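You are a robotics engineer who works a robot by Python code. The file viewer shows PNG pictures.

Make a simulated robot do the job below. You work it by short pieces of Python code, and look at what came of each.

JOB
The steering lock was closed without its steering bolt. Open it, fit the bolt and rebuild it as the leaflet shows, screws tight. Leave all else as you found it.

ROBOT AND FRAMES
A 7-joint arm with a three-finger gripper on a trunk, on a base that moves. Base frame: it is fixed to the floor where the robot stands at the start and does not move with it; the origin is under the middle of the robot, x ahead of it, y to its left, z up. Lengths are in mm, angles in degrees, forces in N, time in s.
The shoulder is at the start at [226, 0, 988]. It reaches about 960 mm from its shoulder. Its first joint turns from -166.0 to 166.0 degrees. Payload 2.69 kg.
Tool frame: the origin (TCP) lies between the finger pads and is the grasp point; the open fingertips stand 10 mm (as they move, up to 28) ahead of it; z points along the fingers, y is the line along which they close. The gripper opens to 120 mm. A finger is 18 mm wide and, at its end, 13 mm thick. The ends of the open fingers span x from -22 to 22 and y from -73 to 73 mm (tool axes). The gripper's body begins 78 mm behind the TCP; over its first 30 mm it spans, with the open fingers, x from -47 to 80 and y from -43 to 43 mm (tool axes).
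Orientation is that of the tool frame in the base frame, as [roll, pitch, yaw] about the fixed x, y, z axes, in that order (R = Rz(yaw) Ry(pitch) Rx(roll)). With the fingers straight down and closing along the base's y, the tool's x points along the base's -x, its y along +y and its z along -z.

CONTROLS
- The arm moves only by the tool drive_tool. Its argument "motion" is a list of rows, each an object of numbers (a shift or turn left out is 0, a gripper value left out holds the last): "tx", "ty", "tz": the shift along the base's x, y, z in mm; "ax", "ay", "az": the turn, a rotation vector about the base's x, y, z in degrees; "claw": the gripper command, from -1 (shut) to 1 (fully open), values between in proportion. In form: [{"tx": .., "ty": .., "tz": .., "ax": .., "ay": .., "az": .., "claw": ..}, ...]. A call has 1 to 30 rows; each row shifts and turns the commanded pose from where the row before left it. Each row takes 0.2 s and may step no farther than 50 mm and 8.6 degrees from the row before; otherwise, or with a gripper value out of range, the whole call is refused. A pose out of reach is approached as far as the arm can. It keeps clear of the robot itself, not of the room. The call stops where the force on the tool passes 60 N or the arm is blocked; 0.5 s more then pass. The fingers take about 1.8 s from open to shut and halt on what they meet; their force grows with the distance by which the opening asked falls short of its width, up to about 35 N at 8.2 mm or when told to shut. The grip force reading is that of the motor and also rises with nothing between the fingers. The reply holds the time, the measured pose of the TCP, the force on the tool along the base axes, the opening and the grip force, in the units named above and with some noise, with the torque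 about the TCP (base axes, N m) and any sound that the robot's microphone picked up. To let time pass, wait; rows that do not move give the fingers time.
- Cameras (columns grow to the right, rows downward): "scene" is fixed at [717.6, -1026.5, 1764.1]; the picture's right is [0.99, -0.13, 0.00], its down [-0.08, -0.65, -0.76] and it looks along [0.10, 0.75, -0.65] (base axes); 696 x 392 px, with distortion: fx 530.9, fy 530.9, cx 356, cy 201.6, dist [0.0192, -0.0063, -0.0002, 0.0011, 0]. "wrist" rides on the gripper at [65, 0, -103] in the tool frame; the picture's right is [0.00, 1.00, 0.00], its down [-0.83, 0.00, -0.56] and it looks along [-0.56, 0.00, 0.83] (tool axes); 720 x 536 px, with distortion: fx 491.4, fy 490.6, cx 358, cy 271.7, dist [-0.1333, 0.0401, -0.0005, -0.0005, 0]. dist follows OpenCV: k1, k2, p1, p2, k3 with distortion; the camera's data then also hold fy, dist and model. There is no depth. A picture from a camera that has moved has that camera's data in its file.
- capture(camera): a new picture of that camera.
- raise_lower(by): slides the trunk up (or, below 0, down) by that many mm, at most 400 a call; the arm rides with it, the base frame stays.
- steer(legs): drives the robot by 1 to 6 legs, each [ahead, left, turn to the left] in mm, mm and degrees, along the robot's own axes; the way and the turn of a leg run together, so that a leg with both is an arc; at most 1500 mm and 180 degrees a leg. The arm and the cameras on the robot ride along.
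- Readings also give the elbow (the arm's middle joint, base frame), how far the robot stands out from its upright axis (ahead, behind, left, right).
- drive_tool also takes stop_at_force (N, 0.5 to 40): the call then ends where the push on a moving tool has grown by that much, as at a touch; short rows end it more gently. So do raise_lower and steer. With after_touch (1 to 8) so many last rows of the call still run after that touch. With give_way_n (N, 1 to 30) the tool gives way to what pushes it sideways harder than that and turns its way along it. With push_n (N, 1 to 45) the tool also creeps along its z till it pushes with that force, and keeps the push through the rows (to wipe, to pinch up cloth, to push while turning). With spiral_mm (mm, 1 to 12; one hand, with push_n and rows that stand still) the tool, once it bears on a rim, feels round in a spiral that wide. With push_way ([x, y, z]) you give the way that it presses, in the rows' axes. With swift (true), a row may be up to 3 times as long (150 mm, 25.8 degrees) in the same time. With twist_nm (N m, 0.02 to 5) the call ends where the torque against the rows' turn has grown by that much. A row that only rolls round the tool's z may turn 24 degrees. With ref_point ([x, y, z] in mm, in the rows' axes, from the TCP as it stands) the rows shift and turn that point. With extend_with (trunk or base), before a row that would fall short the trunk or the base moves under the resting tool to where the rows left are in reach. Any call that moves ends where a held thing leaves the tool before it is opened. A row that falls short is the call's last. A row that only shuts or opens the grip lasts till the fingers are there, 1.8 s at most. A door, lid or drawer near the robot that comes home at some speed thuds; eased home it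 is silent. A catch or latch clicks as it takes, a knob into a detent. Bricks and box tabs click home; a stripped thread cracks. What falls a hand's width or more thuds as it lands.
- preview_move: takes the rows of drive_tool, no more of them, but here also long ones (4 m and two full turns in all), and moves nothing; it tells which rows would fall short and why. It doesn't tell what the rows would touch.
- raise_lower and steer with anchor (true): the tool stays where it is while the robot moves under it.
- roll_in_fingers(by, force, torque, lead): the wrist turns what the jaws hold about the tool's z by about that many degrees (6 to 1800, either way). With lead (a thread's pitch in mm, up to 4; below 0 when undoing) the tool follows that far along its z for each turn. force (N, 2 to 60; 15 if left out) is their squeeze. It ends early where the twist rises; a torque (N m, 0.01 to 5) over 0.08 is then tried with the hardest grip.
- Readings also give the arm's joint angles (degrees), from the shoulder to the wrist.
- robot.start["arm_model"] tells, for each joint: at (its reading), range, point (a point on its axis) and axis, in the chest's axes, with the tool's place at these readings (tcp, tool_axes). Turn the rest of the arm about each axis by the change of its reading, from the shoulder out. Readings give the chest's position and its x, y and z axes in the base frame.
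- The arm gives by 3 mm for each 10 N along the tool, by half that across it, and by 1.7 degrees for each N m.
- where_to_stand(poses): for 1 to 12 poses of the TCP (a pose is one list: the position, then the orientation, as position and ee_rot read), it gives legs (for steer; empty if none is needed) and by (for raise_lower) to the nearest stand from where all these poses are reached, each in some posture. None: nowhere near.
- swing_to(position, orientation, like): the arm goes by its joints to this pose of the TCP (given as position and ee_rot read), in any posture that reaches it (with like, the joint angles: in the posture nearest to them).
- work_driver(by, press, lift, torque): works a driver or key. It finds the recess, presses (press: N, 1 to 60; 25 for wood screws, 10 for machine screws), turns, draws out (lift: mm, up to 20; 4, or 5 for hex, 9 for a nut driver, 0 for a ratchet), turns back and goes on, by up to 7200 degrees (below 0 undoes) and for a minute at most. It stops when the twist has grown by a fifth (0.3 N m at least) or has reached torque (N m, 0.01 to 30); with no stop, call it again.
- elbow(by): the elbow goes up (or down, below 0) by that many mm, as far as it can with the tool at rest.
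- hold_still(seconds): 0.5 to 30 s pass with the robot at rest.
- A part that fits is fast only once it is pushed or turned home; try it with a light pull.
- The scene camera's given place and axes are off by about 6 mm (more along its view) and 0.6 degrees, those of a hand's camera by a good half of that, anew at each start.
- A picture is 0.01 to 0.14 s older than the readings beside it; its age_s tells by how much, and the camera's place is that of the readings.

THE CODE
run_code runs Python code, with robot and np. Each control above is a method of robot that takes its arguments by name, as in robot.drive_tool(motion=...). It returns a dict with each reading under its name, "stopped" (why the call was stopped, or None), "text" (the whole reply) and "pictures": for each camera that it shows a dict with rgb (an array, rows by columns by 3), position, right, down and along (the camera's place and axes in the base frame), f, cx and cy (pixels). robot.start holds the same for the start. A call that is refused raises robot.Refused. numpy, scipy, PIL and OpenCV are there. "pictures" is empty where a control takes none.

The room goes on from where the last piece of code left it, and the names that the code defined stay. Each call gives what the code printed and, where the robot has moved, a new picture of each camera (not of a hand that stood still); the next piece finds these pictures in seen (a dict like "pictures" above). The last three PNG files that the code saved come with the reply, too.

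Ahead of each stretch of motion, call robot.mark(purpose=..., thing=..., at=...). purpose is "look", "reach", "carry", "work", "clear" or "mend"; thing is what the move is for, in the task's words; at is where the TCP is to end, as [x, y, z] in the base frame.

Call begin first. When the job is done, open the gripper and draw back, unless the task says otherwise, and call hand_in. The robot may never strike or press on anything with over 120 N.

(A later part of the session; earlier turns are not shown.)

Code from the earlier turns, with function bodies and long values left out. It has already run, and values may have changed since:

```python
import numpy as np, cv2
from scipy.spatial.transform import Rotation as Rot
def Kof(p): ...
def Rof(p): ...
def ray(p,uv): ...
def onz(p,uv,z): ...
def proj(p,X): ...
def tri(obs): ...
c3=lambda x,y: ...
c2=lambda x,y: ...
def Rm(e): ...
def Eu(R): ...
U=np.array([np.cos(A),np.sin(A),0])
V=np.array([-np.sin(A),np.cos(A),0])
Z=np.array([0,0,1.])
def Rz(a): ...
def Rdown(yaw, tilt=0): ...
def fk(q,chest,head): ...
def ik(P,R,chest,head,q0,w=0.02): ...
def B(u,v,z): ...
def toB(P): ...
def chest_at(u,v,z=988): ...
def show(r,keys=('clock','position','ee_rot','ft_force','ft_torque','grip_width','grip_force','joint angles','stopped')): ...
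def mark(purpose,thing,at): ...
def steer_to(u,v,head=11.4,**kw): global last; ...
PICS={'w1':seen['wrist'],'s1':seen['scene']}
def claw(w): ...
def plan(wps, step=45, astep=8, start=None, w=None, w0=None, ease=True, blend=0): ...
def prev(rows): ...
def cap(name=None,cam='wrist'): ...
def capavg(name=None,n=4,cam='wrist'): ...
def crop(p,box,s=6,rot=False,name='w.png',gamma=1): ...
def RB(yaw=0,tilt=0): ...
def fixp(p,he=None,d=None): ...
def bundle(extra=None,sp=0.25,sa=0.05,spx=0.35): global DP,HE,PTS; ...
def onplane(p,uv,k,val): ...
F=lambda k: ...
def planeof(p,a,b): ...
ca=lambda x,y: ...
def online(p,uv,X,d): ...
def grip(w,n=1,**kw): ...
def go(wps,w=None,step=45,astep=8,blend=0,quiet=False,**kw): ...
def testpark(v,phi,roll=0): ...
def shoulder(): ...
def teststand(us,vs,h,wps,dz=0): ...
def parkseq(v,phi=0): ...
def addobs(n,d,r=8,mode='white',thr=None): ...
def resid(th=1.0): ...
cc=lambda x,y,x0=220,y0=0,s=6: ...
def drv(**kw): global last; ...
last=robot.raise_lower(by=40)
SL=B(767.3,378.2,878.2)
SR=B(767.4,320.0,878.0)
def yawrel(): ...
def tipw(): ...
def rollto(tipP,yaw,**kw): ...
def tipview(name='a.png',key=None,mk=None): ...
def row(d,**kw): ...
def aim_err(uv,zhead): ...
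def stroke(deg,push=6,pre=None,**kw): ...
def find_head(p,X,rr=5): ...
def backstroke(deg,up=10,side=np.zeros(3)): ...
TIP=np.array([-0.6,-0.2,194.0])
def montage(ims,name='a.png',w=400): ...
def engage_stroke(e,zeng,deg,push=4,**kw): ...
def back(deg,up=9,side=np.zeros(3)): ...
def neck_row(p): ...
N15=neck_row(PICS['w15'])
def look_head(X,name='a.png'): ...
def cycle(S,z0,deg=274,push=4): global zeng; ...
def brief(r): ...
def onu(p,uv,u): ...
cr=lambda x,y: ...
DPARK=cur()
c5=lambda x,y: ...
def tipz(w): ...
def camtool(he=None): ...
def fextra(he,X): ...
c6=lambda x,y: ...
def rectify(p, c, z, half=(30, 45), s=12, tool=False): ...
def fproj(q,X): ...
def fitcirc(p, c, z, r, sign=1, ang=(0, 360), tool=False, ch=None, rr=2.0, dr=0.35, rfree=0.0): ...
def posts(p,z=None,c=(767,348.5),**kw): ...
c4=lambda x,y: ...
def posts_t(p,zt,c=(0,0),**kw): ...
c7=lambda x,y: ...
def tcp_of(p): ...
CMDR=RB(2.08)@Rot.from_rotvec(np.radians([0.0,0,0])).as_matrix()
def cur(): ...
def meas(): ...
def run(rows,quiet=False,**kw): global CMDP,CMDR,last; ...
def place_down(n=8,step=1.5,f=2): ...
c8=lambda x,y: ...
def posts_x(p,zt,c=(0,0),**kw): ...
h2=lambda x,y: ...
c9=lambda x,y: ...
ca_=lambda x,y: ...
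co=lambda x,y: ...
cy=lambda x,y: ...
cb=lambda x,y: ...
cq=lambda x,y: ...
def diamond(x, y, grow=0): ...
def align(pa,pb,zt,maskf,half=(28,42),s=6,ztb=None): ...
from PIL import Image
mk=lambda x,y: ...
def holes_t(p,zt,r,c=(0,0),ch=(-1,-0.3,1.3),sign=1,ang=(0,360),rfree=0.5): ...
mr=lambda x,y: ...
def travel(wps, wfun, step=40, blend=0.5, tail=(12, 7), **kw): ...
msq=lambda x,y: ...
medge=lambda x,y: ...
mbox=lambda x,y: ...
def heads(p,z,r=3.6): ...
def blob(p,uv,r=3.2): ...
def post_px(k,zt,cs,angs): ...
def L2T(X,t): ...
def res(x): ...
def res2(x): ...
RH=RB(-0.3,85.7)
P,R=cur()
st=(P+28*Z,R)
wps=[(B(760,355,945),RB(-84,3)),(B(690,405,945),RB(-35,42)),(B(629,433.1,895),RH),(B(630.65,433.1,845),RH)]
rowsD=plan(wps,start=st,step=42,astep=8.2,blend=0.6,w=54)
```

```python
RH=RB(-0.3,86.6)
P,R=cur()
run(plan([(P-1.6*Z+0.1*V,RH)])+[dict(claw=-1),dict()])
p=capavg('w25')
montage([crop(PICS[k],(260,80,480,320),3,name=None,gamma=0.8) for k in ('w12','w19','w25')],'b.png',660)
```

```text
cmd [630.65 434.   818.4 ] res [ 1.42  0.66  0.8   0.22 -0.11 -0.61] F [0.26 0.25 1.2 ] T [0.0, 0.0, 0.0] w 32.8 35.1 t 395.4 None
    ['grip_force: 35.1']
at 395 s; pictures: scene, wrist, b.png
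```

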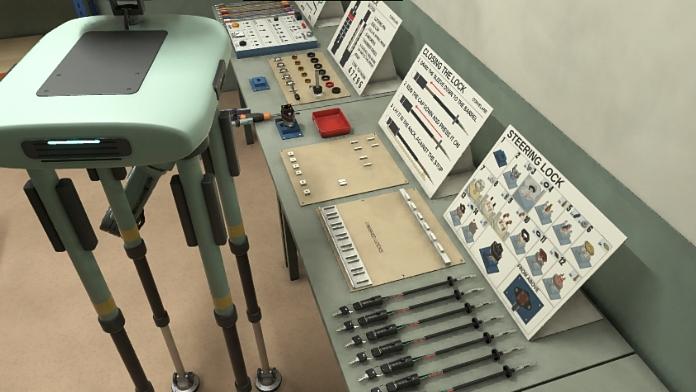

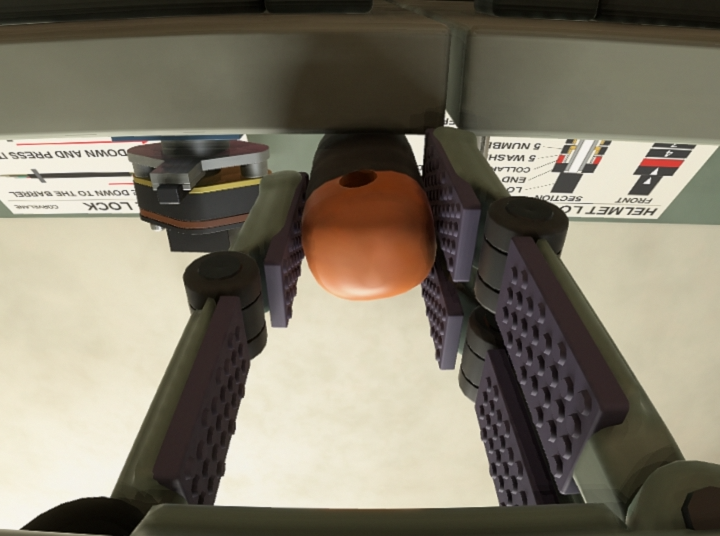

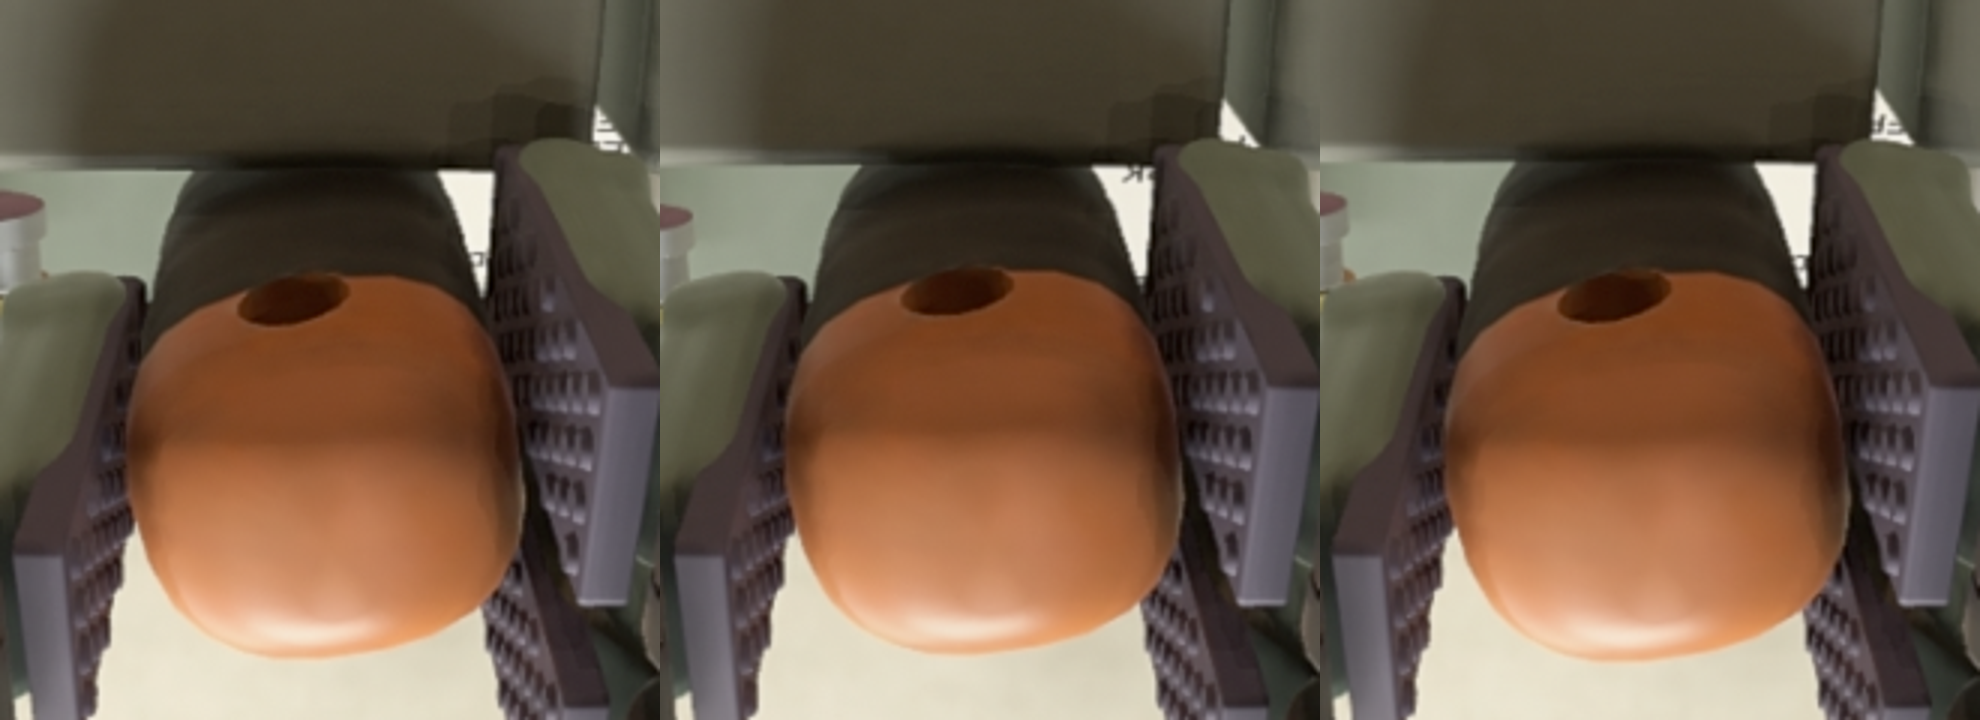

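```python
ims=[]
for k in ('cov11','cov12'):
    p=PICS[k];P,R=tcp_of(p);zt=21.4 if k=='cov11' else 49.2
    for c in (29,-29):
        a=fitcirc(p,(c,0),zt,3.6,1,tool=True,ang=(-80,80),rfree=.3);X=P+R@np.r_[a[0],zt];print(k,c,a,toB(X))
        b=toB(X);im=rectify(p,b[:2],b[2],(6,6),35).copy();ims.append(im)
Image.fromarray(np.hstack(ims)).save('a.png')
print(toB(SL),toB(SR))
```

```text
cov11 29 (array([29.48,  0.59]), 3.51, np.float64(112.1)) [766.45 376.6  879.24]
cov11 -29 (array([-28.38,  -0.03]), 3.78, np.float64(57.5)) [768.57 318.77 879.48]
cov12 29 (array([29.8 ,  0.86]), 3.63, np.float64(105.4)) [765.45 377.46 880.35]
cov12 -29 (array([-28.27,   0.28]), 3.81, np.float64(78.8)) [767.43 319.43 880.59]
[767.3 378.2 878.2] [767.4 320.  878. ]
at 395 s; pictures: a.png
```

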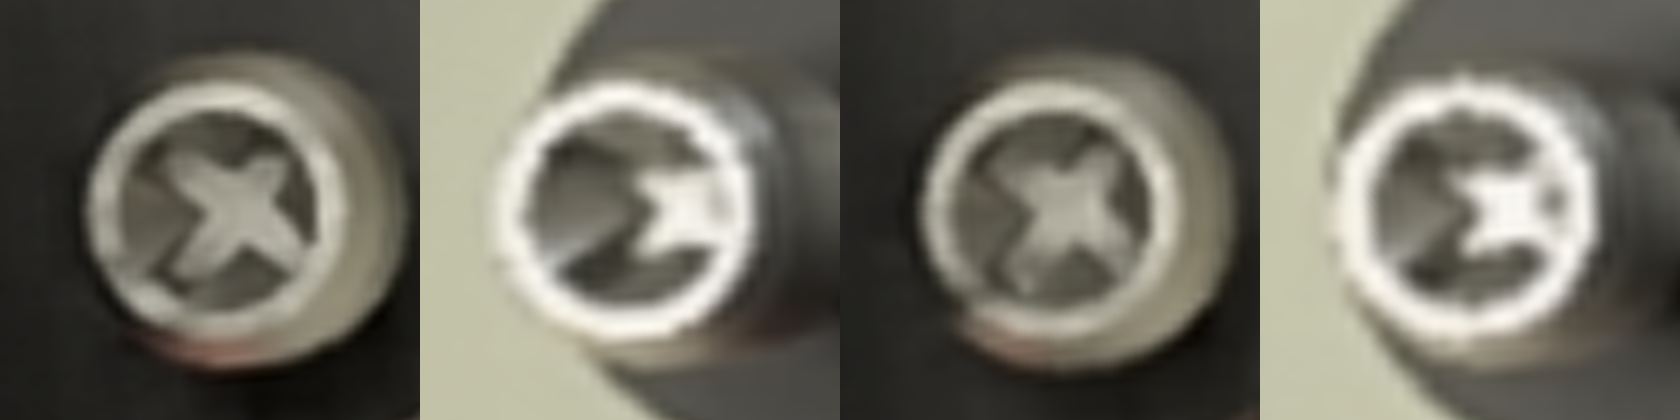

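```python
def RBr(tilt,roll): return RB(0,tilt)@Rot.from_rotvec([0,0,-np.radians(roll)]).as_matrix()
print(np.abs(RBr(0,135)-RB(135)).max())
TIP[0]=-0.8
SL=B(766.3,378.0,880.8);SR=B(768.3,320.0,880.8)
Pe=SL+9*Z-RB(135)@TIP
wps=[(B(629,433.5,870),RH),(B(630,432,915),RBr(84,8)),(B(650,425,1005),RBr(60,45)),(B(725,395,1092),RBr(20,105)),(Pe+14*Z,RB(135)),(Pe,RB(135))]
rowsL=plan(wps,step=40,astep=8.2,blend=0.5)
r=prev(rowsL)
# tip clearance
P,R=cur()
for r_ in rowsL:
    P=P+np.array([r_['tx'],r_['ty'],r_['tz']]);R=Rot.from_rotvec(np.radians([r_['ax'],r_['ay'],r_['az']])).as_matrix()@R;print(toB(P+R@TIP).round(),end=' ')
```

```text
2.220446049250313e-16
23 every row is in reach
[824. 433. 827.] [823. 432. 864.] [823. 432. 892.] [825. 435. 898.] [825. 436. 899.] [824. 435. 901.] [823. 433. 904.] [820. 429. 907.] [819. 427. 908.] [819. 430. 905.] [818. 432. 903.] [815. 431. 902.] [812. 429. 901.] [808. 425. 901.] [804. 419. 902.] [799. 412. 904.] [794. 402. 907.] [789. 396. 908.] [784. 394. 905.] [779. 391. 904.] [773. 386. 903.] [766. 379. 900.] [766. 378. 890.]
at 395 s; pictures: scene, wrist
```

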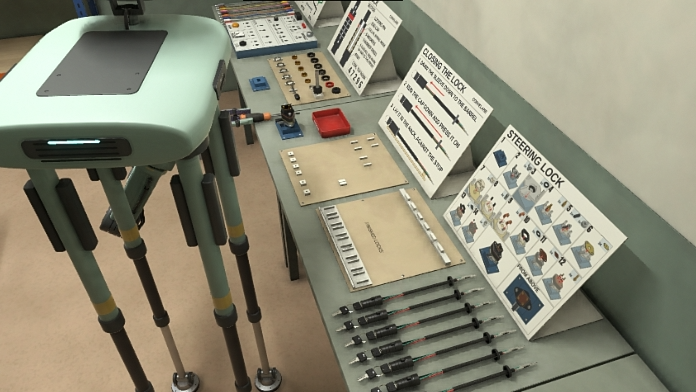

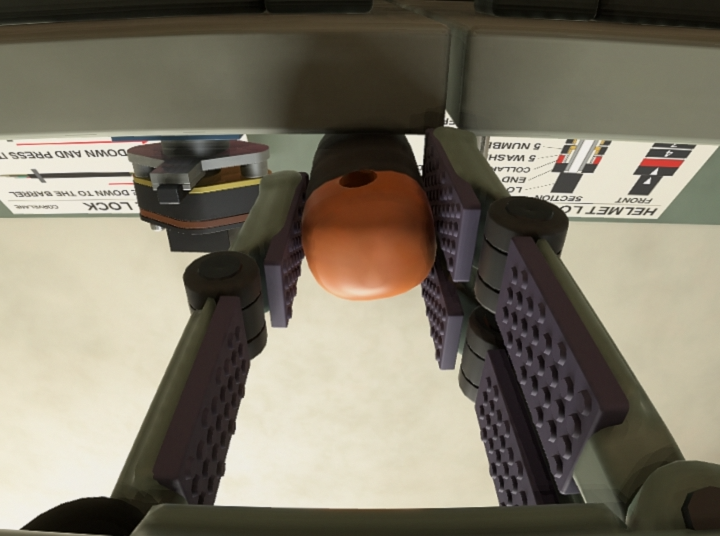

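```python
mark('carry','screwdriver',Pe)
run(rowsL+[dict(),dict()])
print(last["joints allow a turn about the tool's z of"],last['joint angles'])
im,e,s=look_head(SL,'a.png')
p=capavg('w26');print(neck_row(p),neck_row(PICS['w15']))
montage([crop(PICS[k],(320,35,410,135),8,name=None,gamma=0.8) for k in ('w15','w16','w26')],'b.png',640)
```

```text
cmd [ 766.72  377.29 1083.8 ] res [ 1.38  0.22  0.94  0.28 -0.14 -0.5 ] F [ 0.18  0.37 -0.5 ] T [-0.01, 0.02, 0.02] w 32.8 35.0 t 400.5 None
    ['grip_force: 35.0']
[320.0, -30.0] [-21.2, 119.9, 69.9, 97.0, -122.8, -103.5, -145.0]
   head [362.73  74.6 ] 77 [766.73 379.07 880.8 ] aim err [-4.61  2.5  -0.  ] tipx 4.3
96.84251968503938 101.0889423076923
at 401 s; pictures: scene, wrist, a.png, b.png
```

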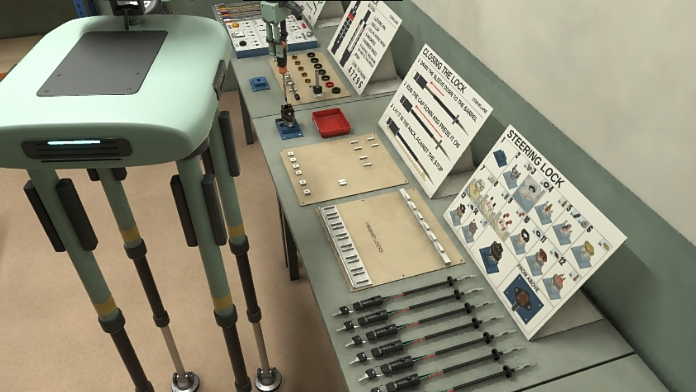

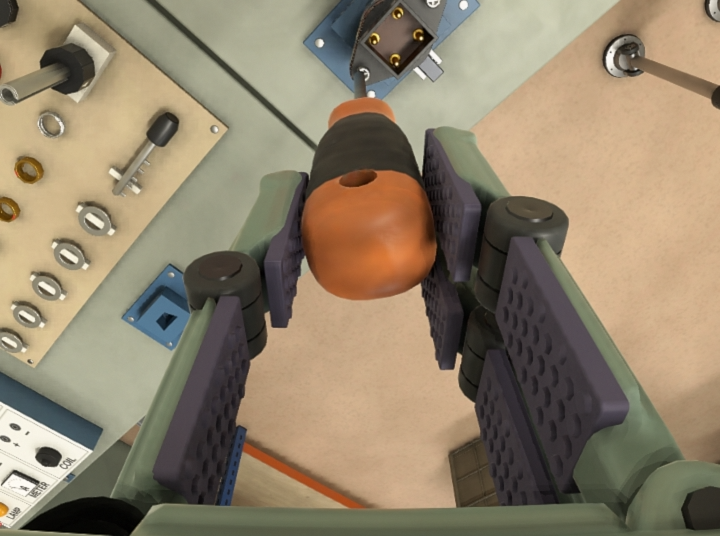

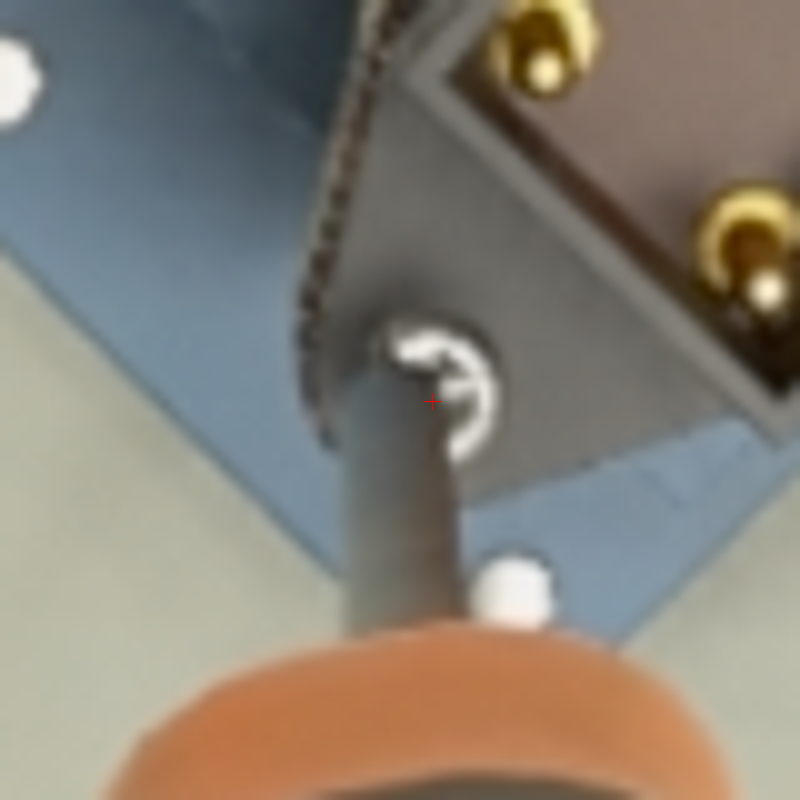

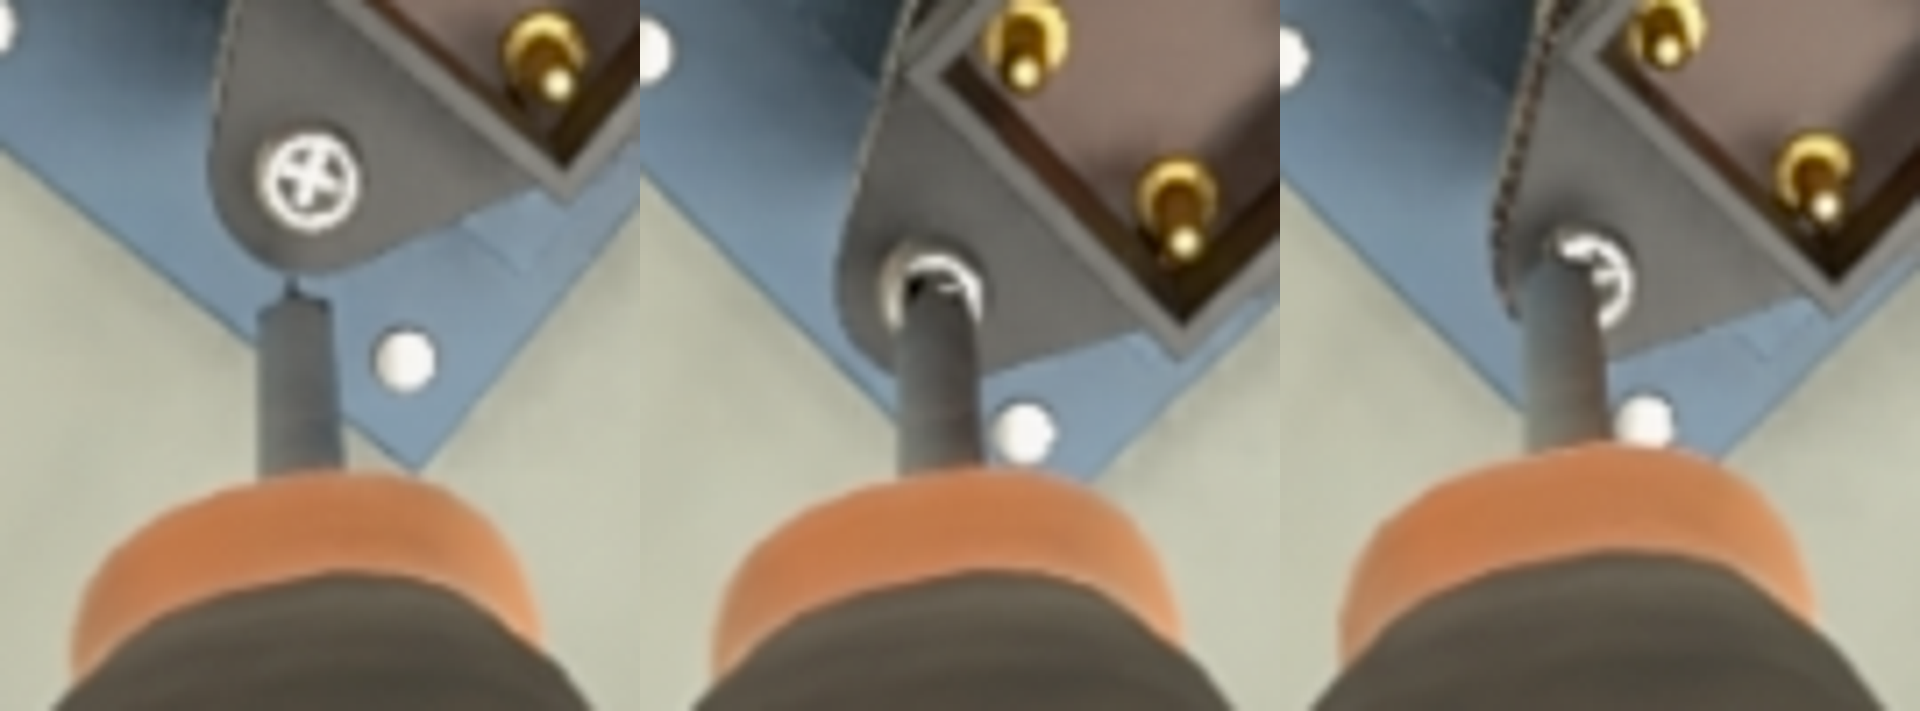

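```python
q=camtool()
for z in (88,187,194): print(z,fproj(q,np.array([[-0.6,-0.2,z],[0.4,-0.2,z],[-0.6,0.8,z]])))
for k in ('w13','w14','w15','w16','w17','w18','w25','w26'): print(k,round(neck_row(PICS[k]),2),end='; ')
p=capavg('w26',6)
def shaft_edges(p,rows):
    out=[]
    for r in rows:
        g=p['rgb'][r-1:r+2,348:374].astype(float).mean(0);d=np.linalg.norm(np.diff(g,axis=0),axis=1)
        o=[]
        for a,b in ((2,10),(13,21)):
            i=a+np.argmax(d[a:b]);w=d[i-1:i+2];o.append(348.5+(w*np.arange(i-1,i+2)).sum()/w.sum())
        out.append(o)
    return np.array(out)
print();print(shaft_edges(PICS['w15'],[80,84,90]),shaft_edges(p,[82,84,86]))
montage([crop(PICS[k],(340,55,385,110),16,name=None,gamma=0.8) for k in ('w15','w26')],'b.png',720)
```

```text
88 [[362.13 135.11]
 [362.16 132.69]
 [364.63 135.12]]
187 [[360.44  80.23]
 [360.45  78.47]
 [362.18  80.24]]
194 [[360.36  77.6 ]
 [360.37  75.87]
 [362.06  77.61]]
w13 98.38; w14 98.31; w15 101.09; w16 100.68; w17 102.61; w18 102.24; w25 87.5; w26 96.84; 
[[355.73 366.29]
 [355.52 366.53]
 [355.73 367.23]] [[353.75 364.61]
 [353.73 365.2 ]
 [353.73 365.33]]
at 401 s; pictures: b.png
```

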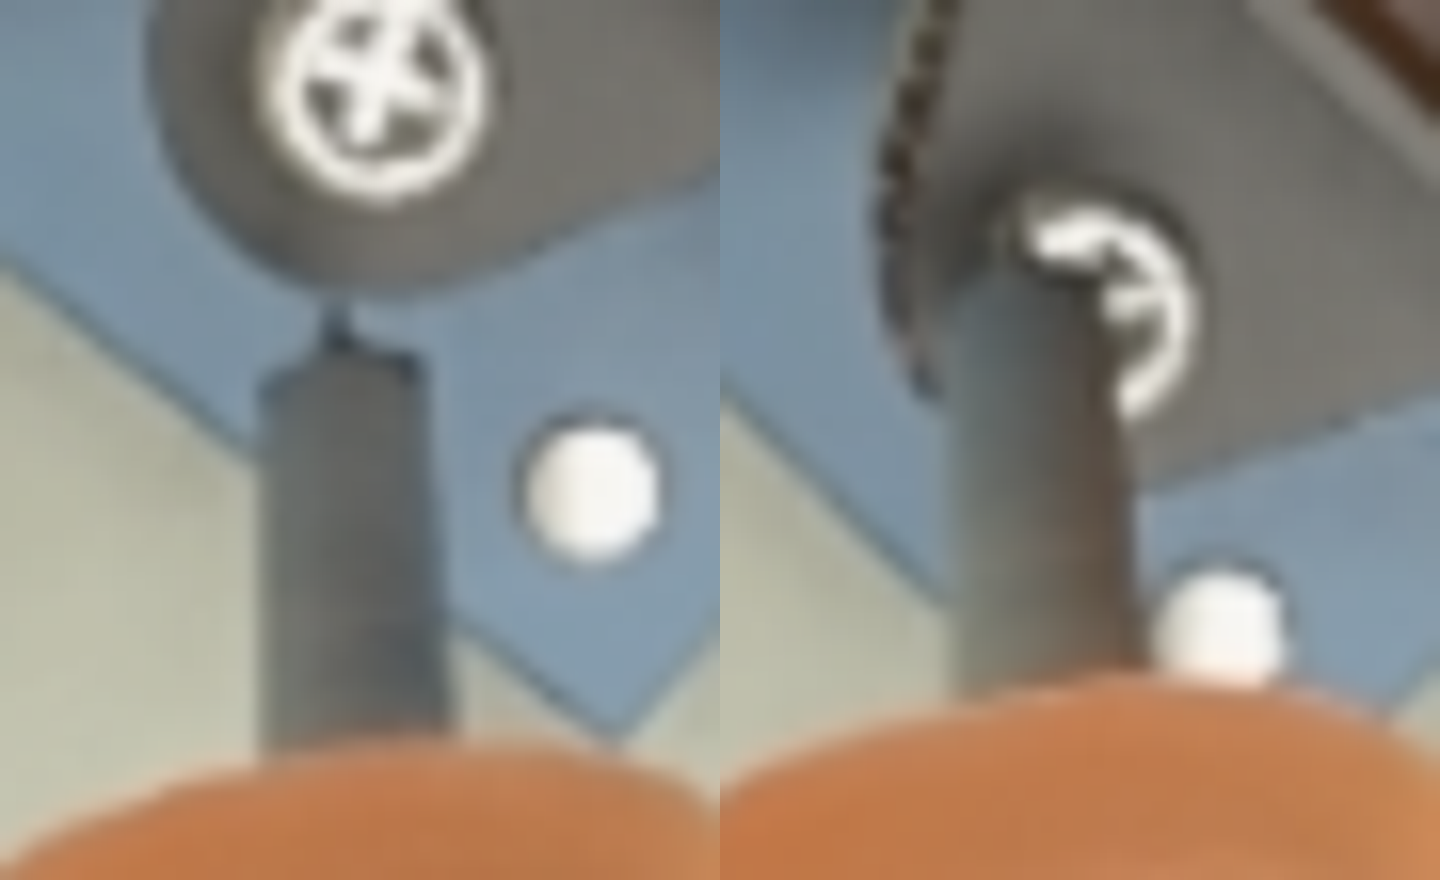

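```python
def shaft_y(p):
    e=shaft_edges(p,[84,86,88]);return -0.2+(np.median(e.mean(1))-361.2)/1.75
def look_head(X,name='a.png',key='tmp'):
    p=capavg(key,3);TIP[0]=-0.6+(N15-neck_row(p))*0.85
    uv,s=find_head(p,X);Xs=onz(fixp(p),uv,X[2]);e=aim_err(uv,X[2])
    print('   head',uv,round(s),toB(Xs),'aim err',toB(e),'tipx',round(TIP[0],2),'shaft y',round(shaft_y(p),2));return tipview(name,mk=Xs),e,s
TIP[1]=-1.2
im,e,s=look_head(SL,None)
mark('work','left screw',cur()[0]+e-10*Z)
run([row(e*0.8-2*Z),row(e*0.2-3*Z),dict(),dict()])
im,e,s=look_head(SL,'a.png')
```

```text
head [362.73  74.6 ] 75 [766.73 379.07 880.8 ] aim err [-4.41  0.88  0.  ] tipx 3.02 shaft y -1.15
cmd [ 762.32  378.18 1078.8 ] res [ 0.08  0.31  1.96  0.35 -0.21 -0.4 ] F [ 0.14 -0.84 -0.5 ] T [0.03, 0.0, 0.02] w 32.8 34.5 t 401.4 None
    ['grip_force: 34.5']
   head [358.5   69.32] 90 [766.83 378.74 880.8 ] aim err [ 0.47 -0.34  0.  ] tipx 2.8 shaft y -1.14
at 401 s; pictures: scene, wrist, a.png
```

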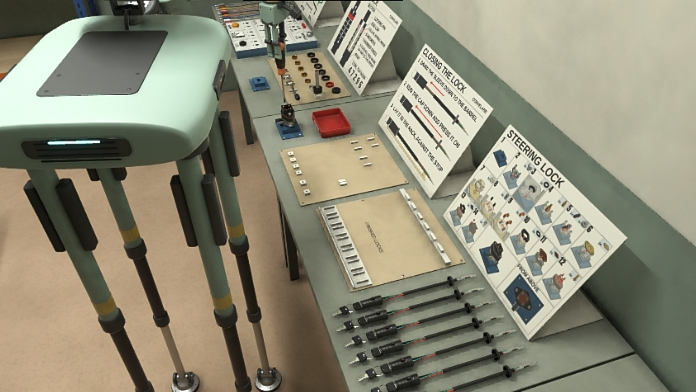

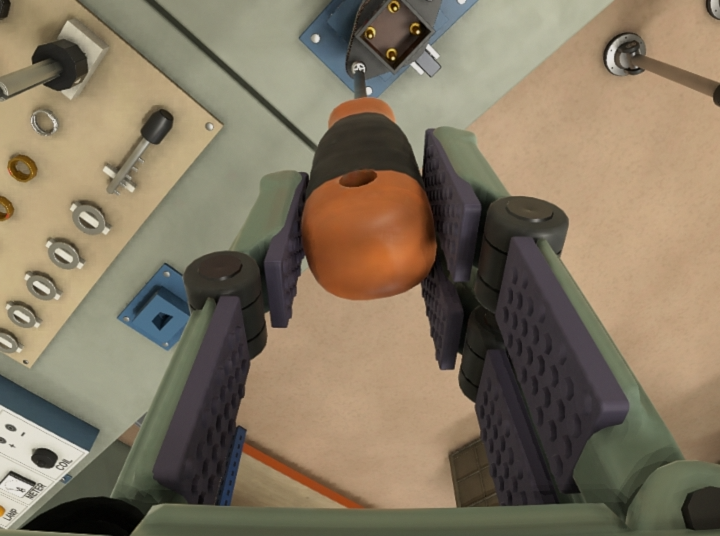

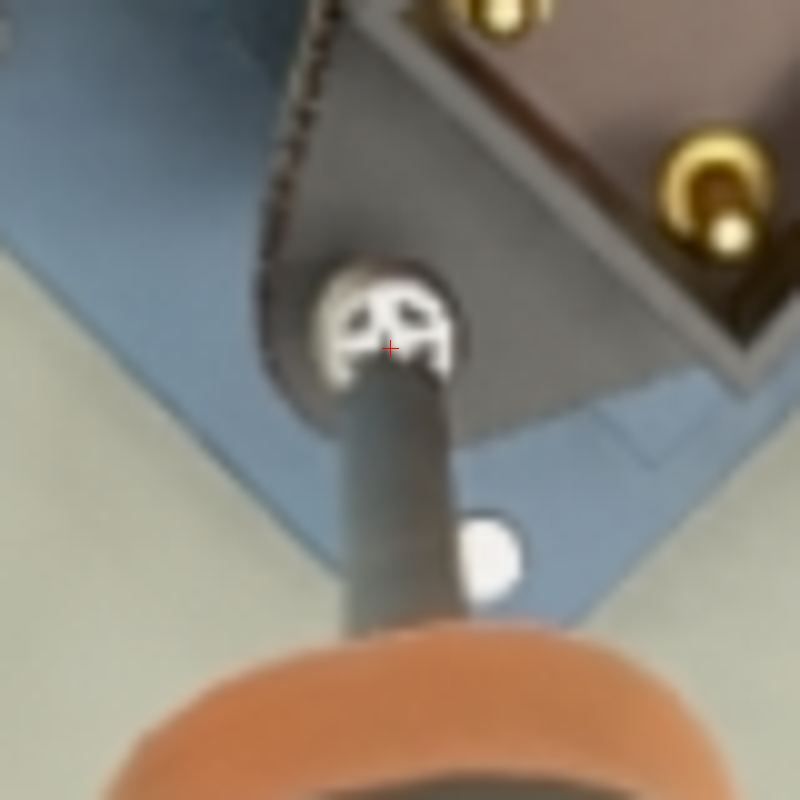

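```python
r=run([row(e*0.6-2*Z),dict(),dict(),dict(az=-8),dict(az=-8),dict()],push_n=4)
im,e,s=look_head(SL,'a.png');print(r['position'],yawrel())
```

```text
cmd [ 762.6   377.97 1072.47] res [ 0.96  0.65  0.    0.63 -0.11 -0.2 ] F [-0.35  0.28  2.1 ] T [0.06, 0.04, 0.0] w 32.8 35.0 t 402.8 None
   head [358.4   71.97] 83 [766.9  378.99 880.8 ] aim err [ 0.23 -0.05 -0.  ] tipx 2.96 shaft y -1.23
[673.8, 521.4, 1072.9] 119.0
at 403 s; pictures: scene, wrist, a.png
```

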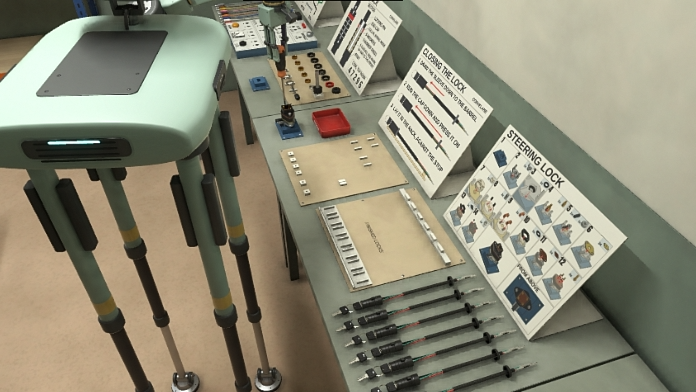

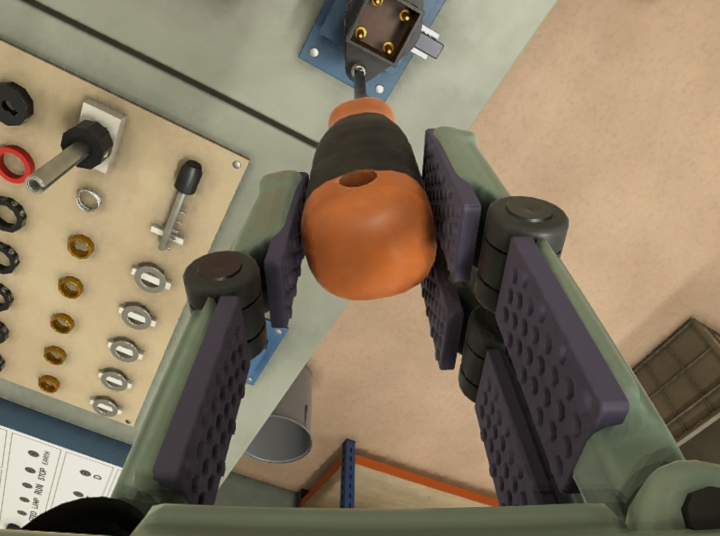

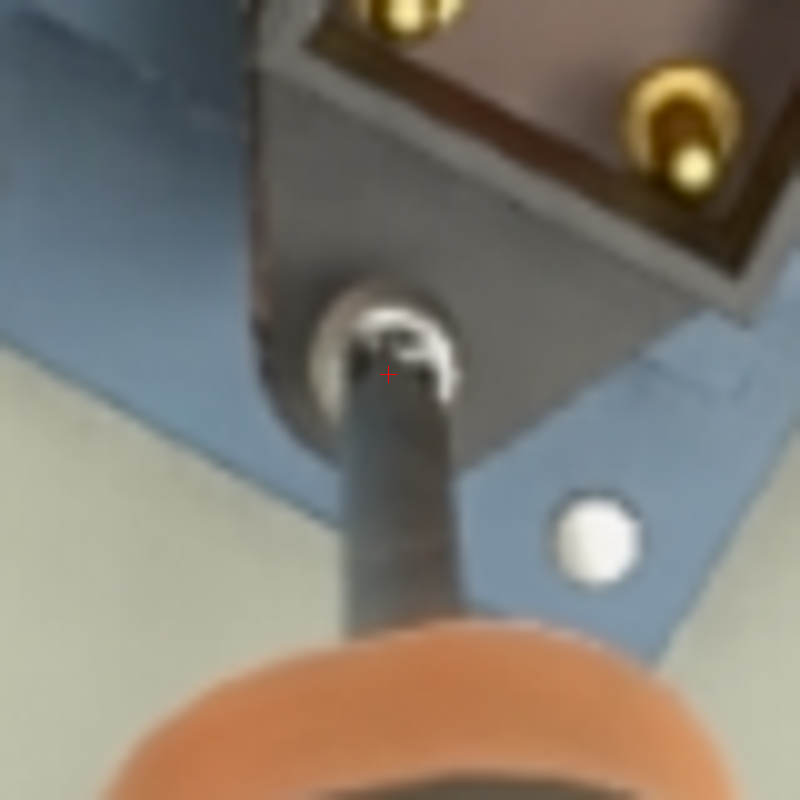

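```python
P,R=cur();d=R@np.array([3.2,-1.0,0])
r=run([row(d/2,az=-8),row(d/2,az=-8)]+[dict(az=-22)]*11,push_n=4)
im,e,s=look_head(SL-0.5*Z,'a.png');print(r['position'],yawrel(),r["joints allow a turn about the tool's z of"])
```

```text
cmd [ 765.03  375.66 1070.84] res [ 1.13 -0.88  0.    0.36  0.04 -0.6 ] F [-1.08  0.73  2.9 ] T [0.05, 0.04, 0.02] w 32.8 34.9 t 406.1 None
   head [360.6   73.87] 83 [767.7  377.68 880.3 ] aim err [ 1.24 -0.37  0.  ] tipx 1.57 shaft y -1.8
[677.2, 518.5, 1071.0] -139.0 [50.0, -300.0]
at 406 s; pictures: scene, wrist, a.png
```

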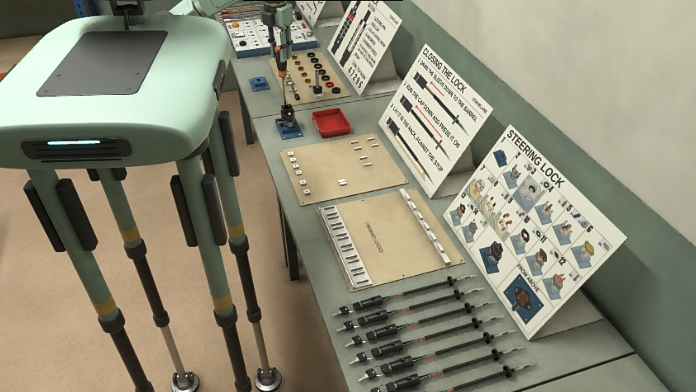

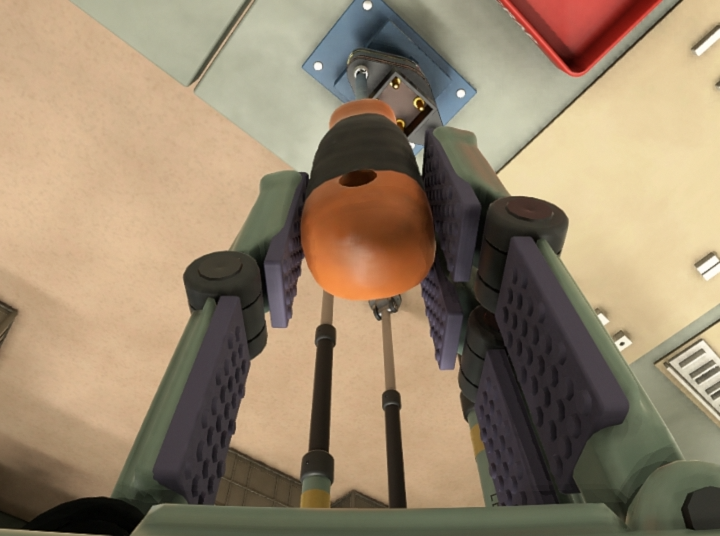

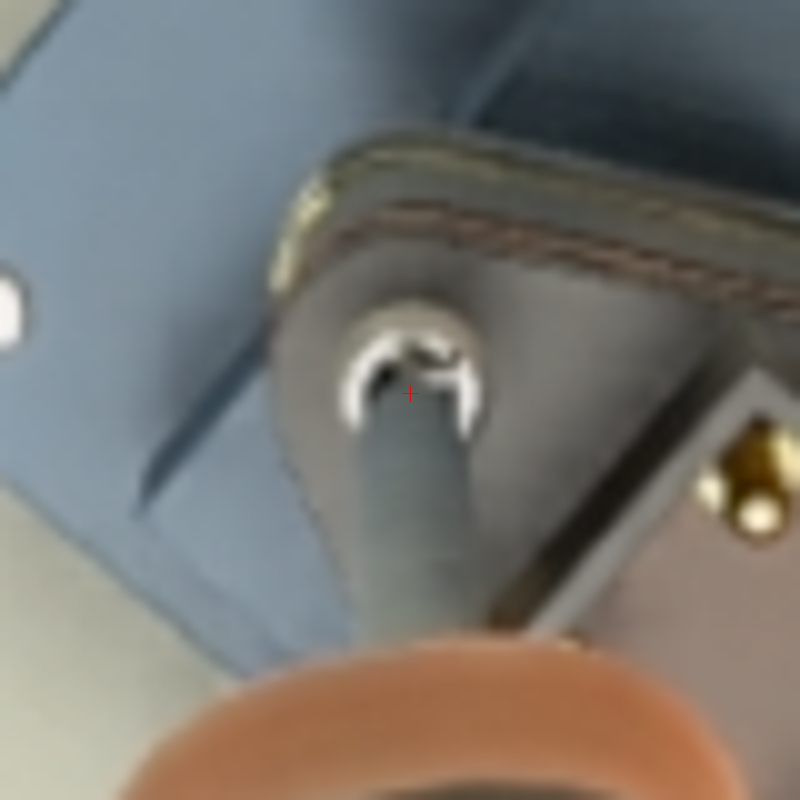

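```python
def head_tool(zh,X):
    p=capavg('tmp',3);uv,s=find_head(p,np.r_[X[:2],zh]);return onplane(camtool(),uv,2,cur()[0][2]-zh),s,p
def fix_after_twist():
    global CMDR
    CMDR=RB((last['ee_rot'][2]-Rot.from_matrix(RB(0)).as_euler('xyz',degrees=True)[2]+0.4+180)%360-180)
def stroke(e,deg,push=4,dn=4,centre=True,**kw):
    P,R=cur();d=R@np.array([TIP[0],TIP[1],0])*(0.8 if centre and np.hypot(*TIP[:2])>1 else 0)
    n=int(np.ceil((deg-8)/23.9))
    r=run([row(e-Z*dn*.5),dict(tz=-dn*.5),dict(),row(d,az=-8)]+[dict(az=-(deg-8)/n)]*n,push_n=push,quiet=True,**kw)
    if r['stopped']: fix_after_twist()
    print('stroke end',toB(cur()[0]),round(yawrel()),'F',toB(r['ft_force']),'T',r['ft_torque'],r['stopped']);
    if 'sound' in r['text'] or 'heard' in r['text']: print(r['text'])
    return r
ims=[];TURN={'L':274-5}
def cyc(S,key,deg=274,push=4,**kw):
    zh=cur()[0][2]-191.3
    back(135-yawrel() if deg==274 else deg,up=7.5)
    im,e,s=look_head(np.r_[S[:2],zh],None);ims.append(im)
    if s<35 or np.linalg.norm(e)>4: return False
    y0=yawrel();r=stroke(e,deg,push,**kw);ims.append(tipview(None));TURN[key]+=y0-yawrel()-4
    return not r['stopped']
TIP[1]=-0.6
for i in range(2):
    if not cyc(SL,'L',twist_nm=0.2): break
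print(TURN);montage(ims,'a.png',400)
```

```text
head [357.12  77.59] 30 [766.83 378.94 879.54] aim err [-1.25  3.35 -0.  ] tipx 1.63 shaft y -0.24
{'L': 269}
at 409 s; pictures: scene, wrist, a.png
```

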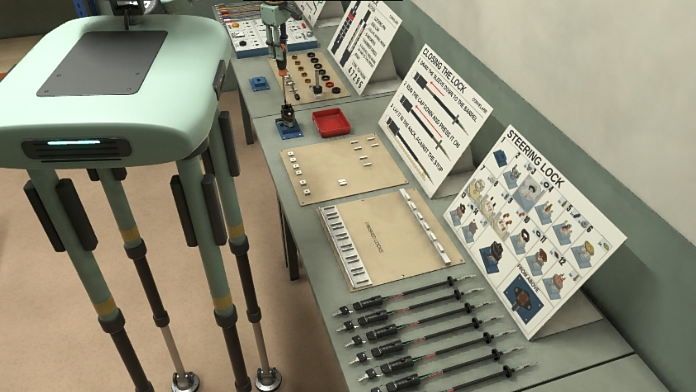

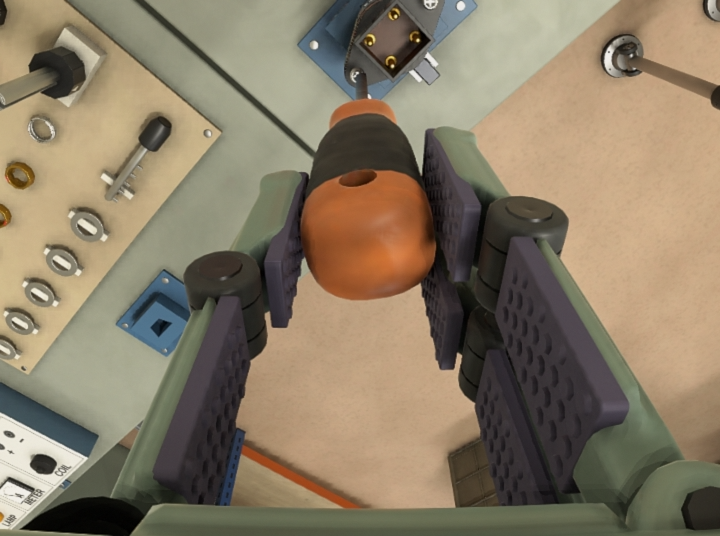

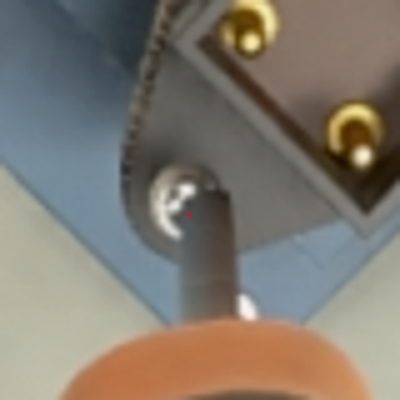

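```python
p=capavg('w27',6)
from PIL import ImageDraw
im=crop(p,(340,55,385,110),16,name=None,gamma=0.8);d=ImageDraw.Draw(im)
P,R=cur()
for uv,col in (((357.12,77.59),'red'),):
    s_=onplane(camtool(),np.array(uv),2,P[2]-879.5);a=np.linspace(0,6.3,60)
    pts=fproj(camtool(),np.c_[s_[0]+3.6*np.cos(a),s_[1]+3.6*np.sin(a),np.full(60,s_[2])]);d.line([((x+.5-340)*16,(y+.5-55)*16) for x,y in pts],fill=col)
im.save('a.png');print(s_,toB(tcp_of(p)[0]),toB(P))
```

```text
[ -1.63  -2.09 198.84] [ 766.27  376.04 1076.45] [ 765.03  375.66 1078.34]
at 409 s; pictures: a.png
```

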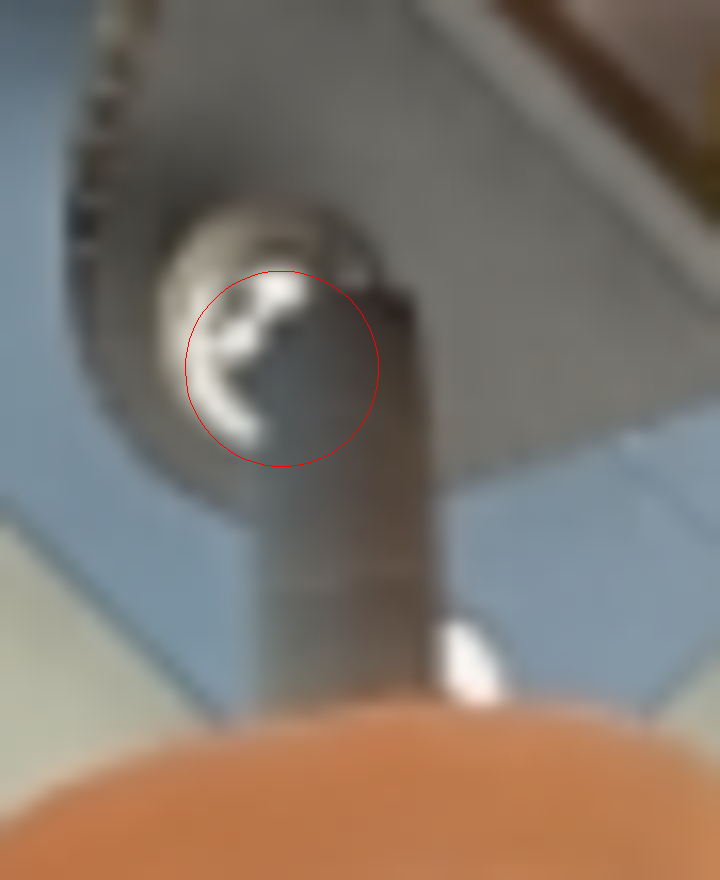

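```python
AX={'L':B(766.0,377.7,0),'R':B(768,319.7,0)}
def stroke(e,deg,push=4,dn=4,key='L',**kw):
    P,R=cur();d=(AX[key]-P-e)*[1,1,0]
    if np.linalg.norm(d)>2.5: d*=2.5/np.linalg.norm(d)
    n=int(np.ceil((deg-8)/23.9))
    pre=[row(e),dict(tz=-dn*.5),dict(tz=-dn*.5)] if np.linalg.norm(e)>2.5 else [row(e-Z*dn*.5),dict(tz=-dn*.5),dict()]
    r=run(pre+[row(d,az=-8)]+[dict(az=-(deg-8)/n)]*n,push_n=push,quiet=True,**kw)
    if r['stopped']: fix_after_twist()
    print('stroke end',toB(cur()[0]),round(yawrel()),'F',toB(r['ft_force']),'T',r['ft_torque'],r['stopped']);
    if 'sound' in r['text'] or 'heard' in r['text']: print(r['text'])
    return r
def cyc(S,key,deg=274,push=4,**kw):
    zh=cur()[0][2]-191.3
    side=(AX[key]-cur()[0]-RB(135)@np.array([TIP[0],TIP[1],0]))*[1,1,0]
    back(135-yawrel() if deg==274 else deg,up=8,side=side)
    im,e,s=look_head(np.r_[S[:2],zh],None);ims.append(im)
    if s<35 or np.linalg.norm(e)>4: return False
    y0=yawrel();r=stroke(e,deg,push,key=key,**kw);ims.append(tipview(None));TURN[key]+=y0-yawrel()-4
    return not r['stopped']
TIP[1]=-0.3;ims=[]
e=-0.7*U+3.1*V
run([row(e*0.9)],quiet=True)
r=stroke(e*0.1,274,4,dn=3,twist_nm=0.2);ims.append(tipview(None));TURN['L']+=135-yawrel()-4
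if not r['stopped'] and cur()[0][2]<1072: cyc(SL,'L',twist_nm=0.2)
print(TURN);montage(ims,'a.png',400)
```

```text
stroke end [ 766.    377.7  1069.87] -139 F [1.2  0.37 2.5 ] T [-0.07, -0.09, 0.03] None
   head [360.56  72.05] 95 [766.1  379.45 878.57] aim err [ 0.49 -0.84  0.  ] tipx 0.6 shaft y -0.32
stroke end [ 766.   377.7 1069.9] -139 F [ 0.49 -0.61  2.7 ] T [-0.06, -0.13, -0.02] None
{'L': np.float64(809.0)}
at 422 s; pictures: scene, wrist, a.png
```

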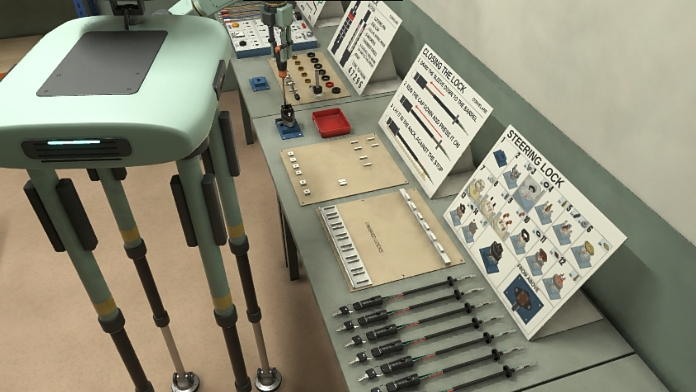

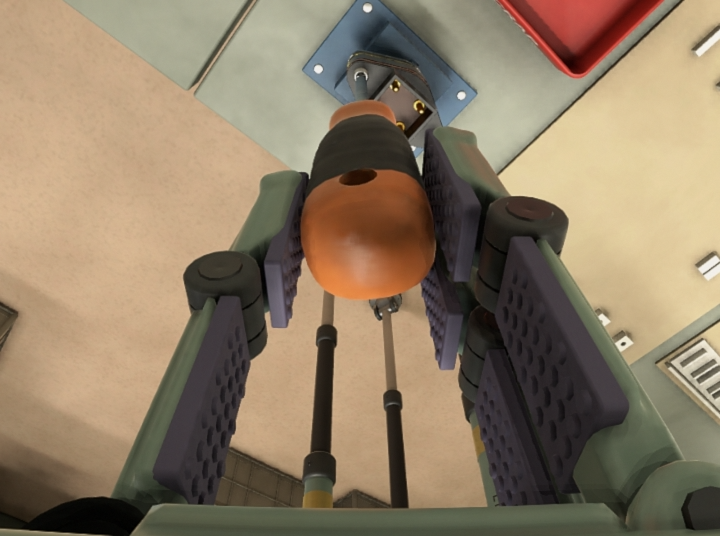

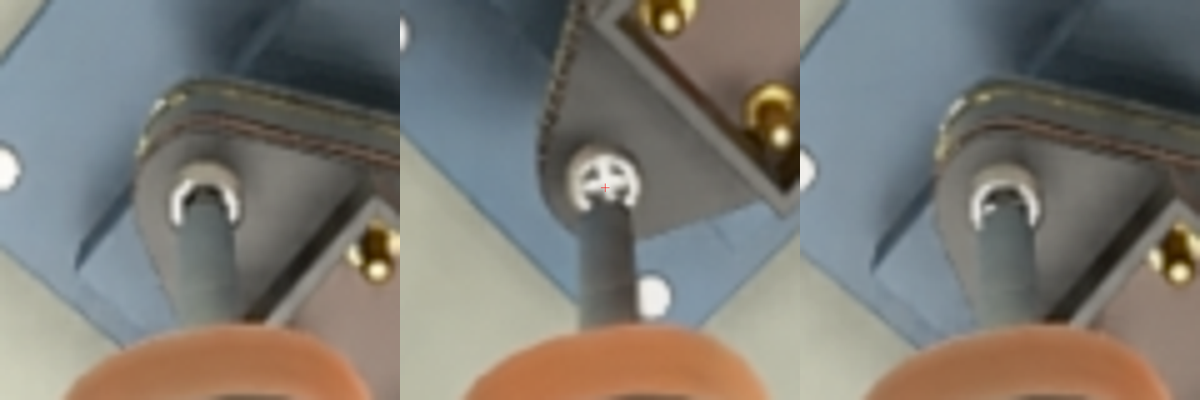

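```python
ims=[]
for i in range(3):
    if not cyc(SL,'L',twist_nm=0.2): break
print(TURN);montage(ims,'a.png',400)
```

```text
head [360.77  73.05] 96 [767.25 379.35 878.6 ] aim err [ 0.11 -0.64  0.  ] tipx 0.42 shaft y -0.31
stroke end [ 766.    377.7  1068.72] -139 F [ 0.71 -0.55  2.6 ] T [0.02, -0.11, 0.03] None
   head [361.3  73.7] 90 [766.82 378.52 877.42] aim err [-0.32 -0.66  0.  ] tipx 0.32 shaft y -0.26
stroke end [ 766.   377.7 1068.1] -139 F [ 0.35 -0.28  3.8 ] T [-0.04, -0.07, 0.02] None
   head [360.45  73.6 ] 101 [767.14 378.83 876.8 ] aim err [ 0.28 -0.54  0.  ] tipx 0.04 shaft y -0.25
stroke end [ 766.    377.7  1067.49] -139 F [1.67 0.68 2.5 ] T [0.01, -0.14, 0.0] None
{'L': np.float64(1619.0)}
at 444 s; pictures: scene, wrist, a.png
```

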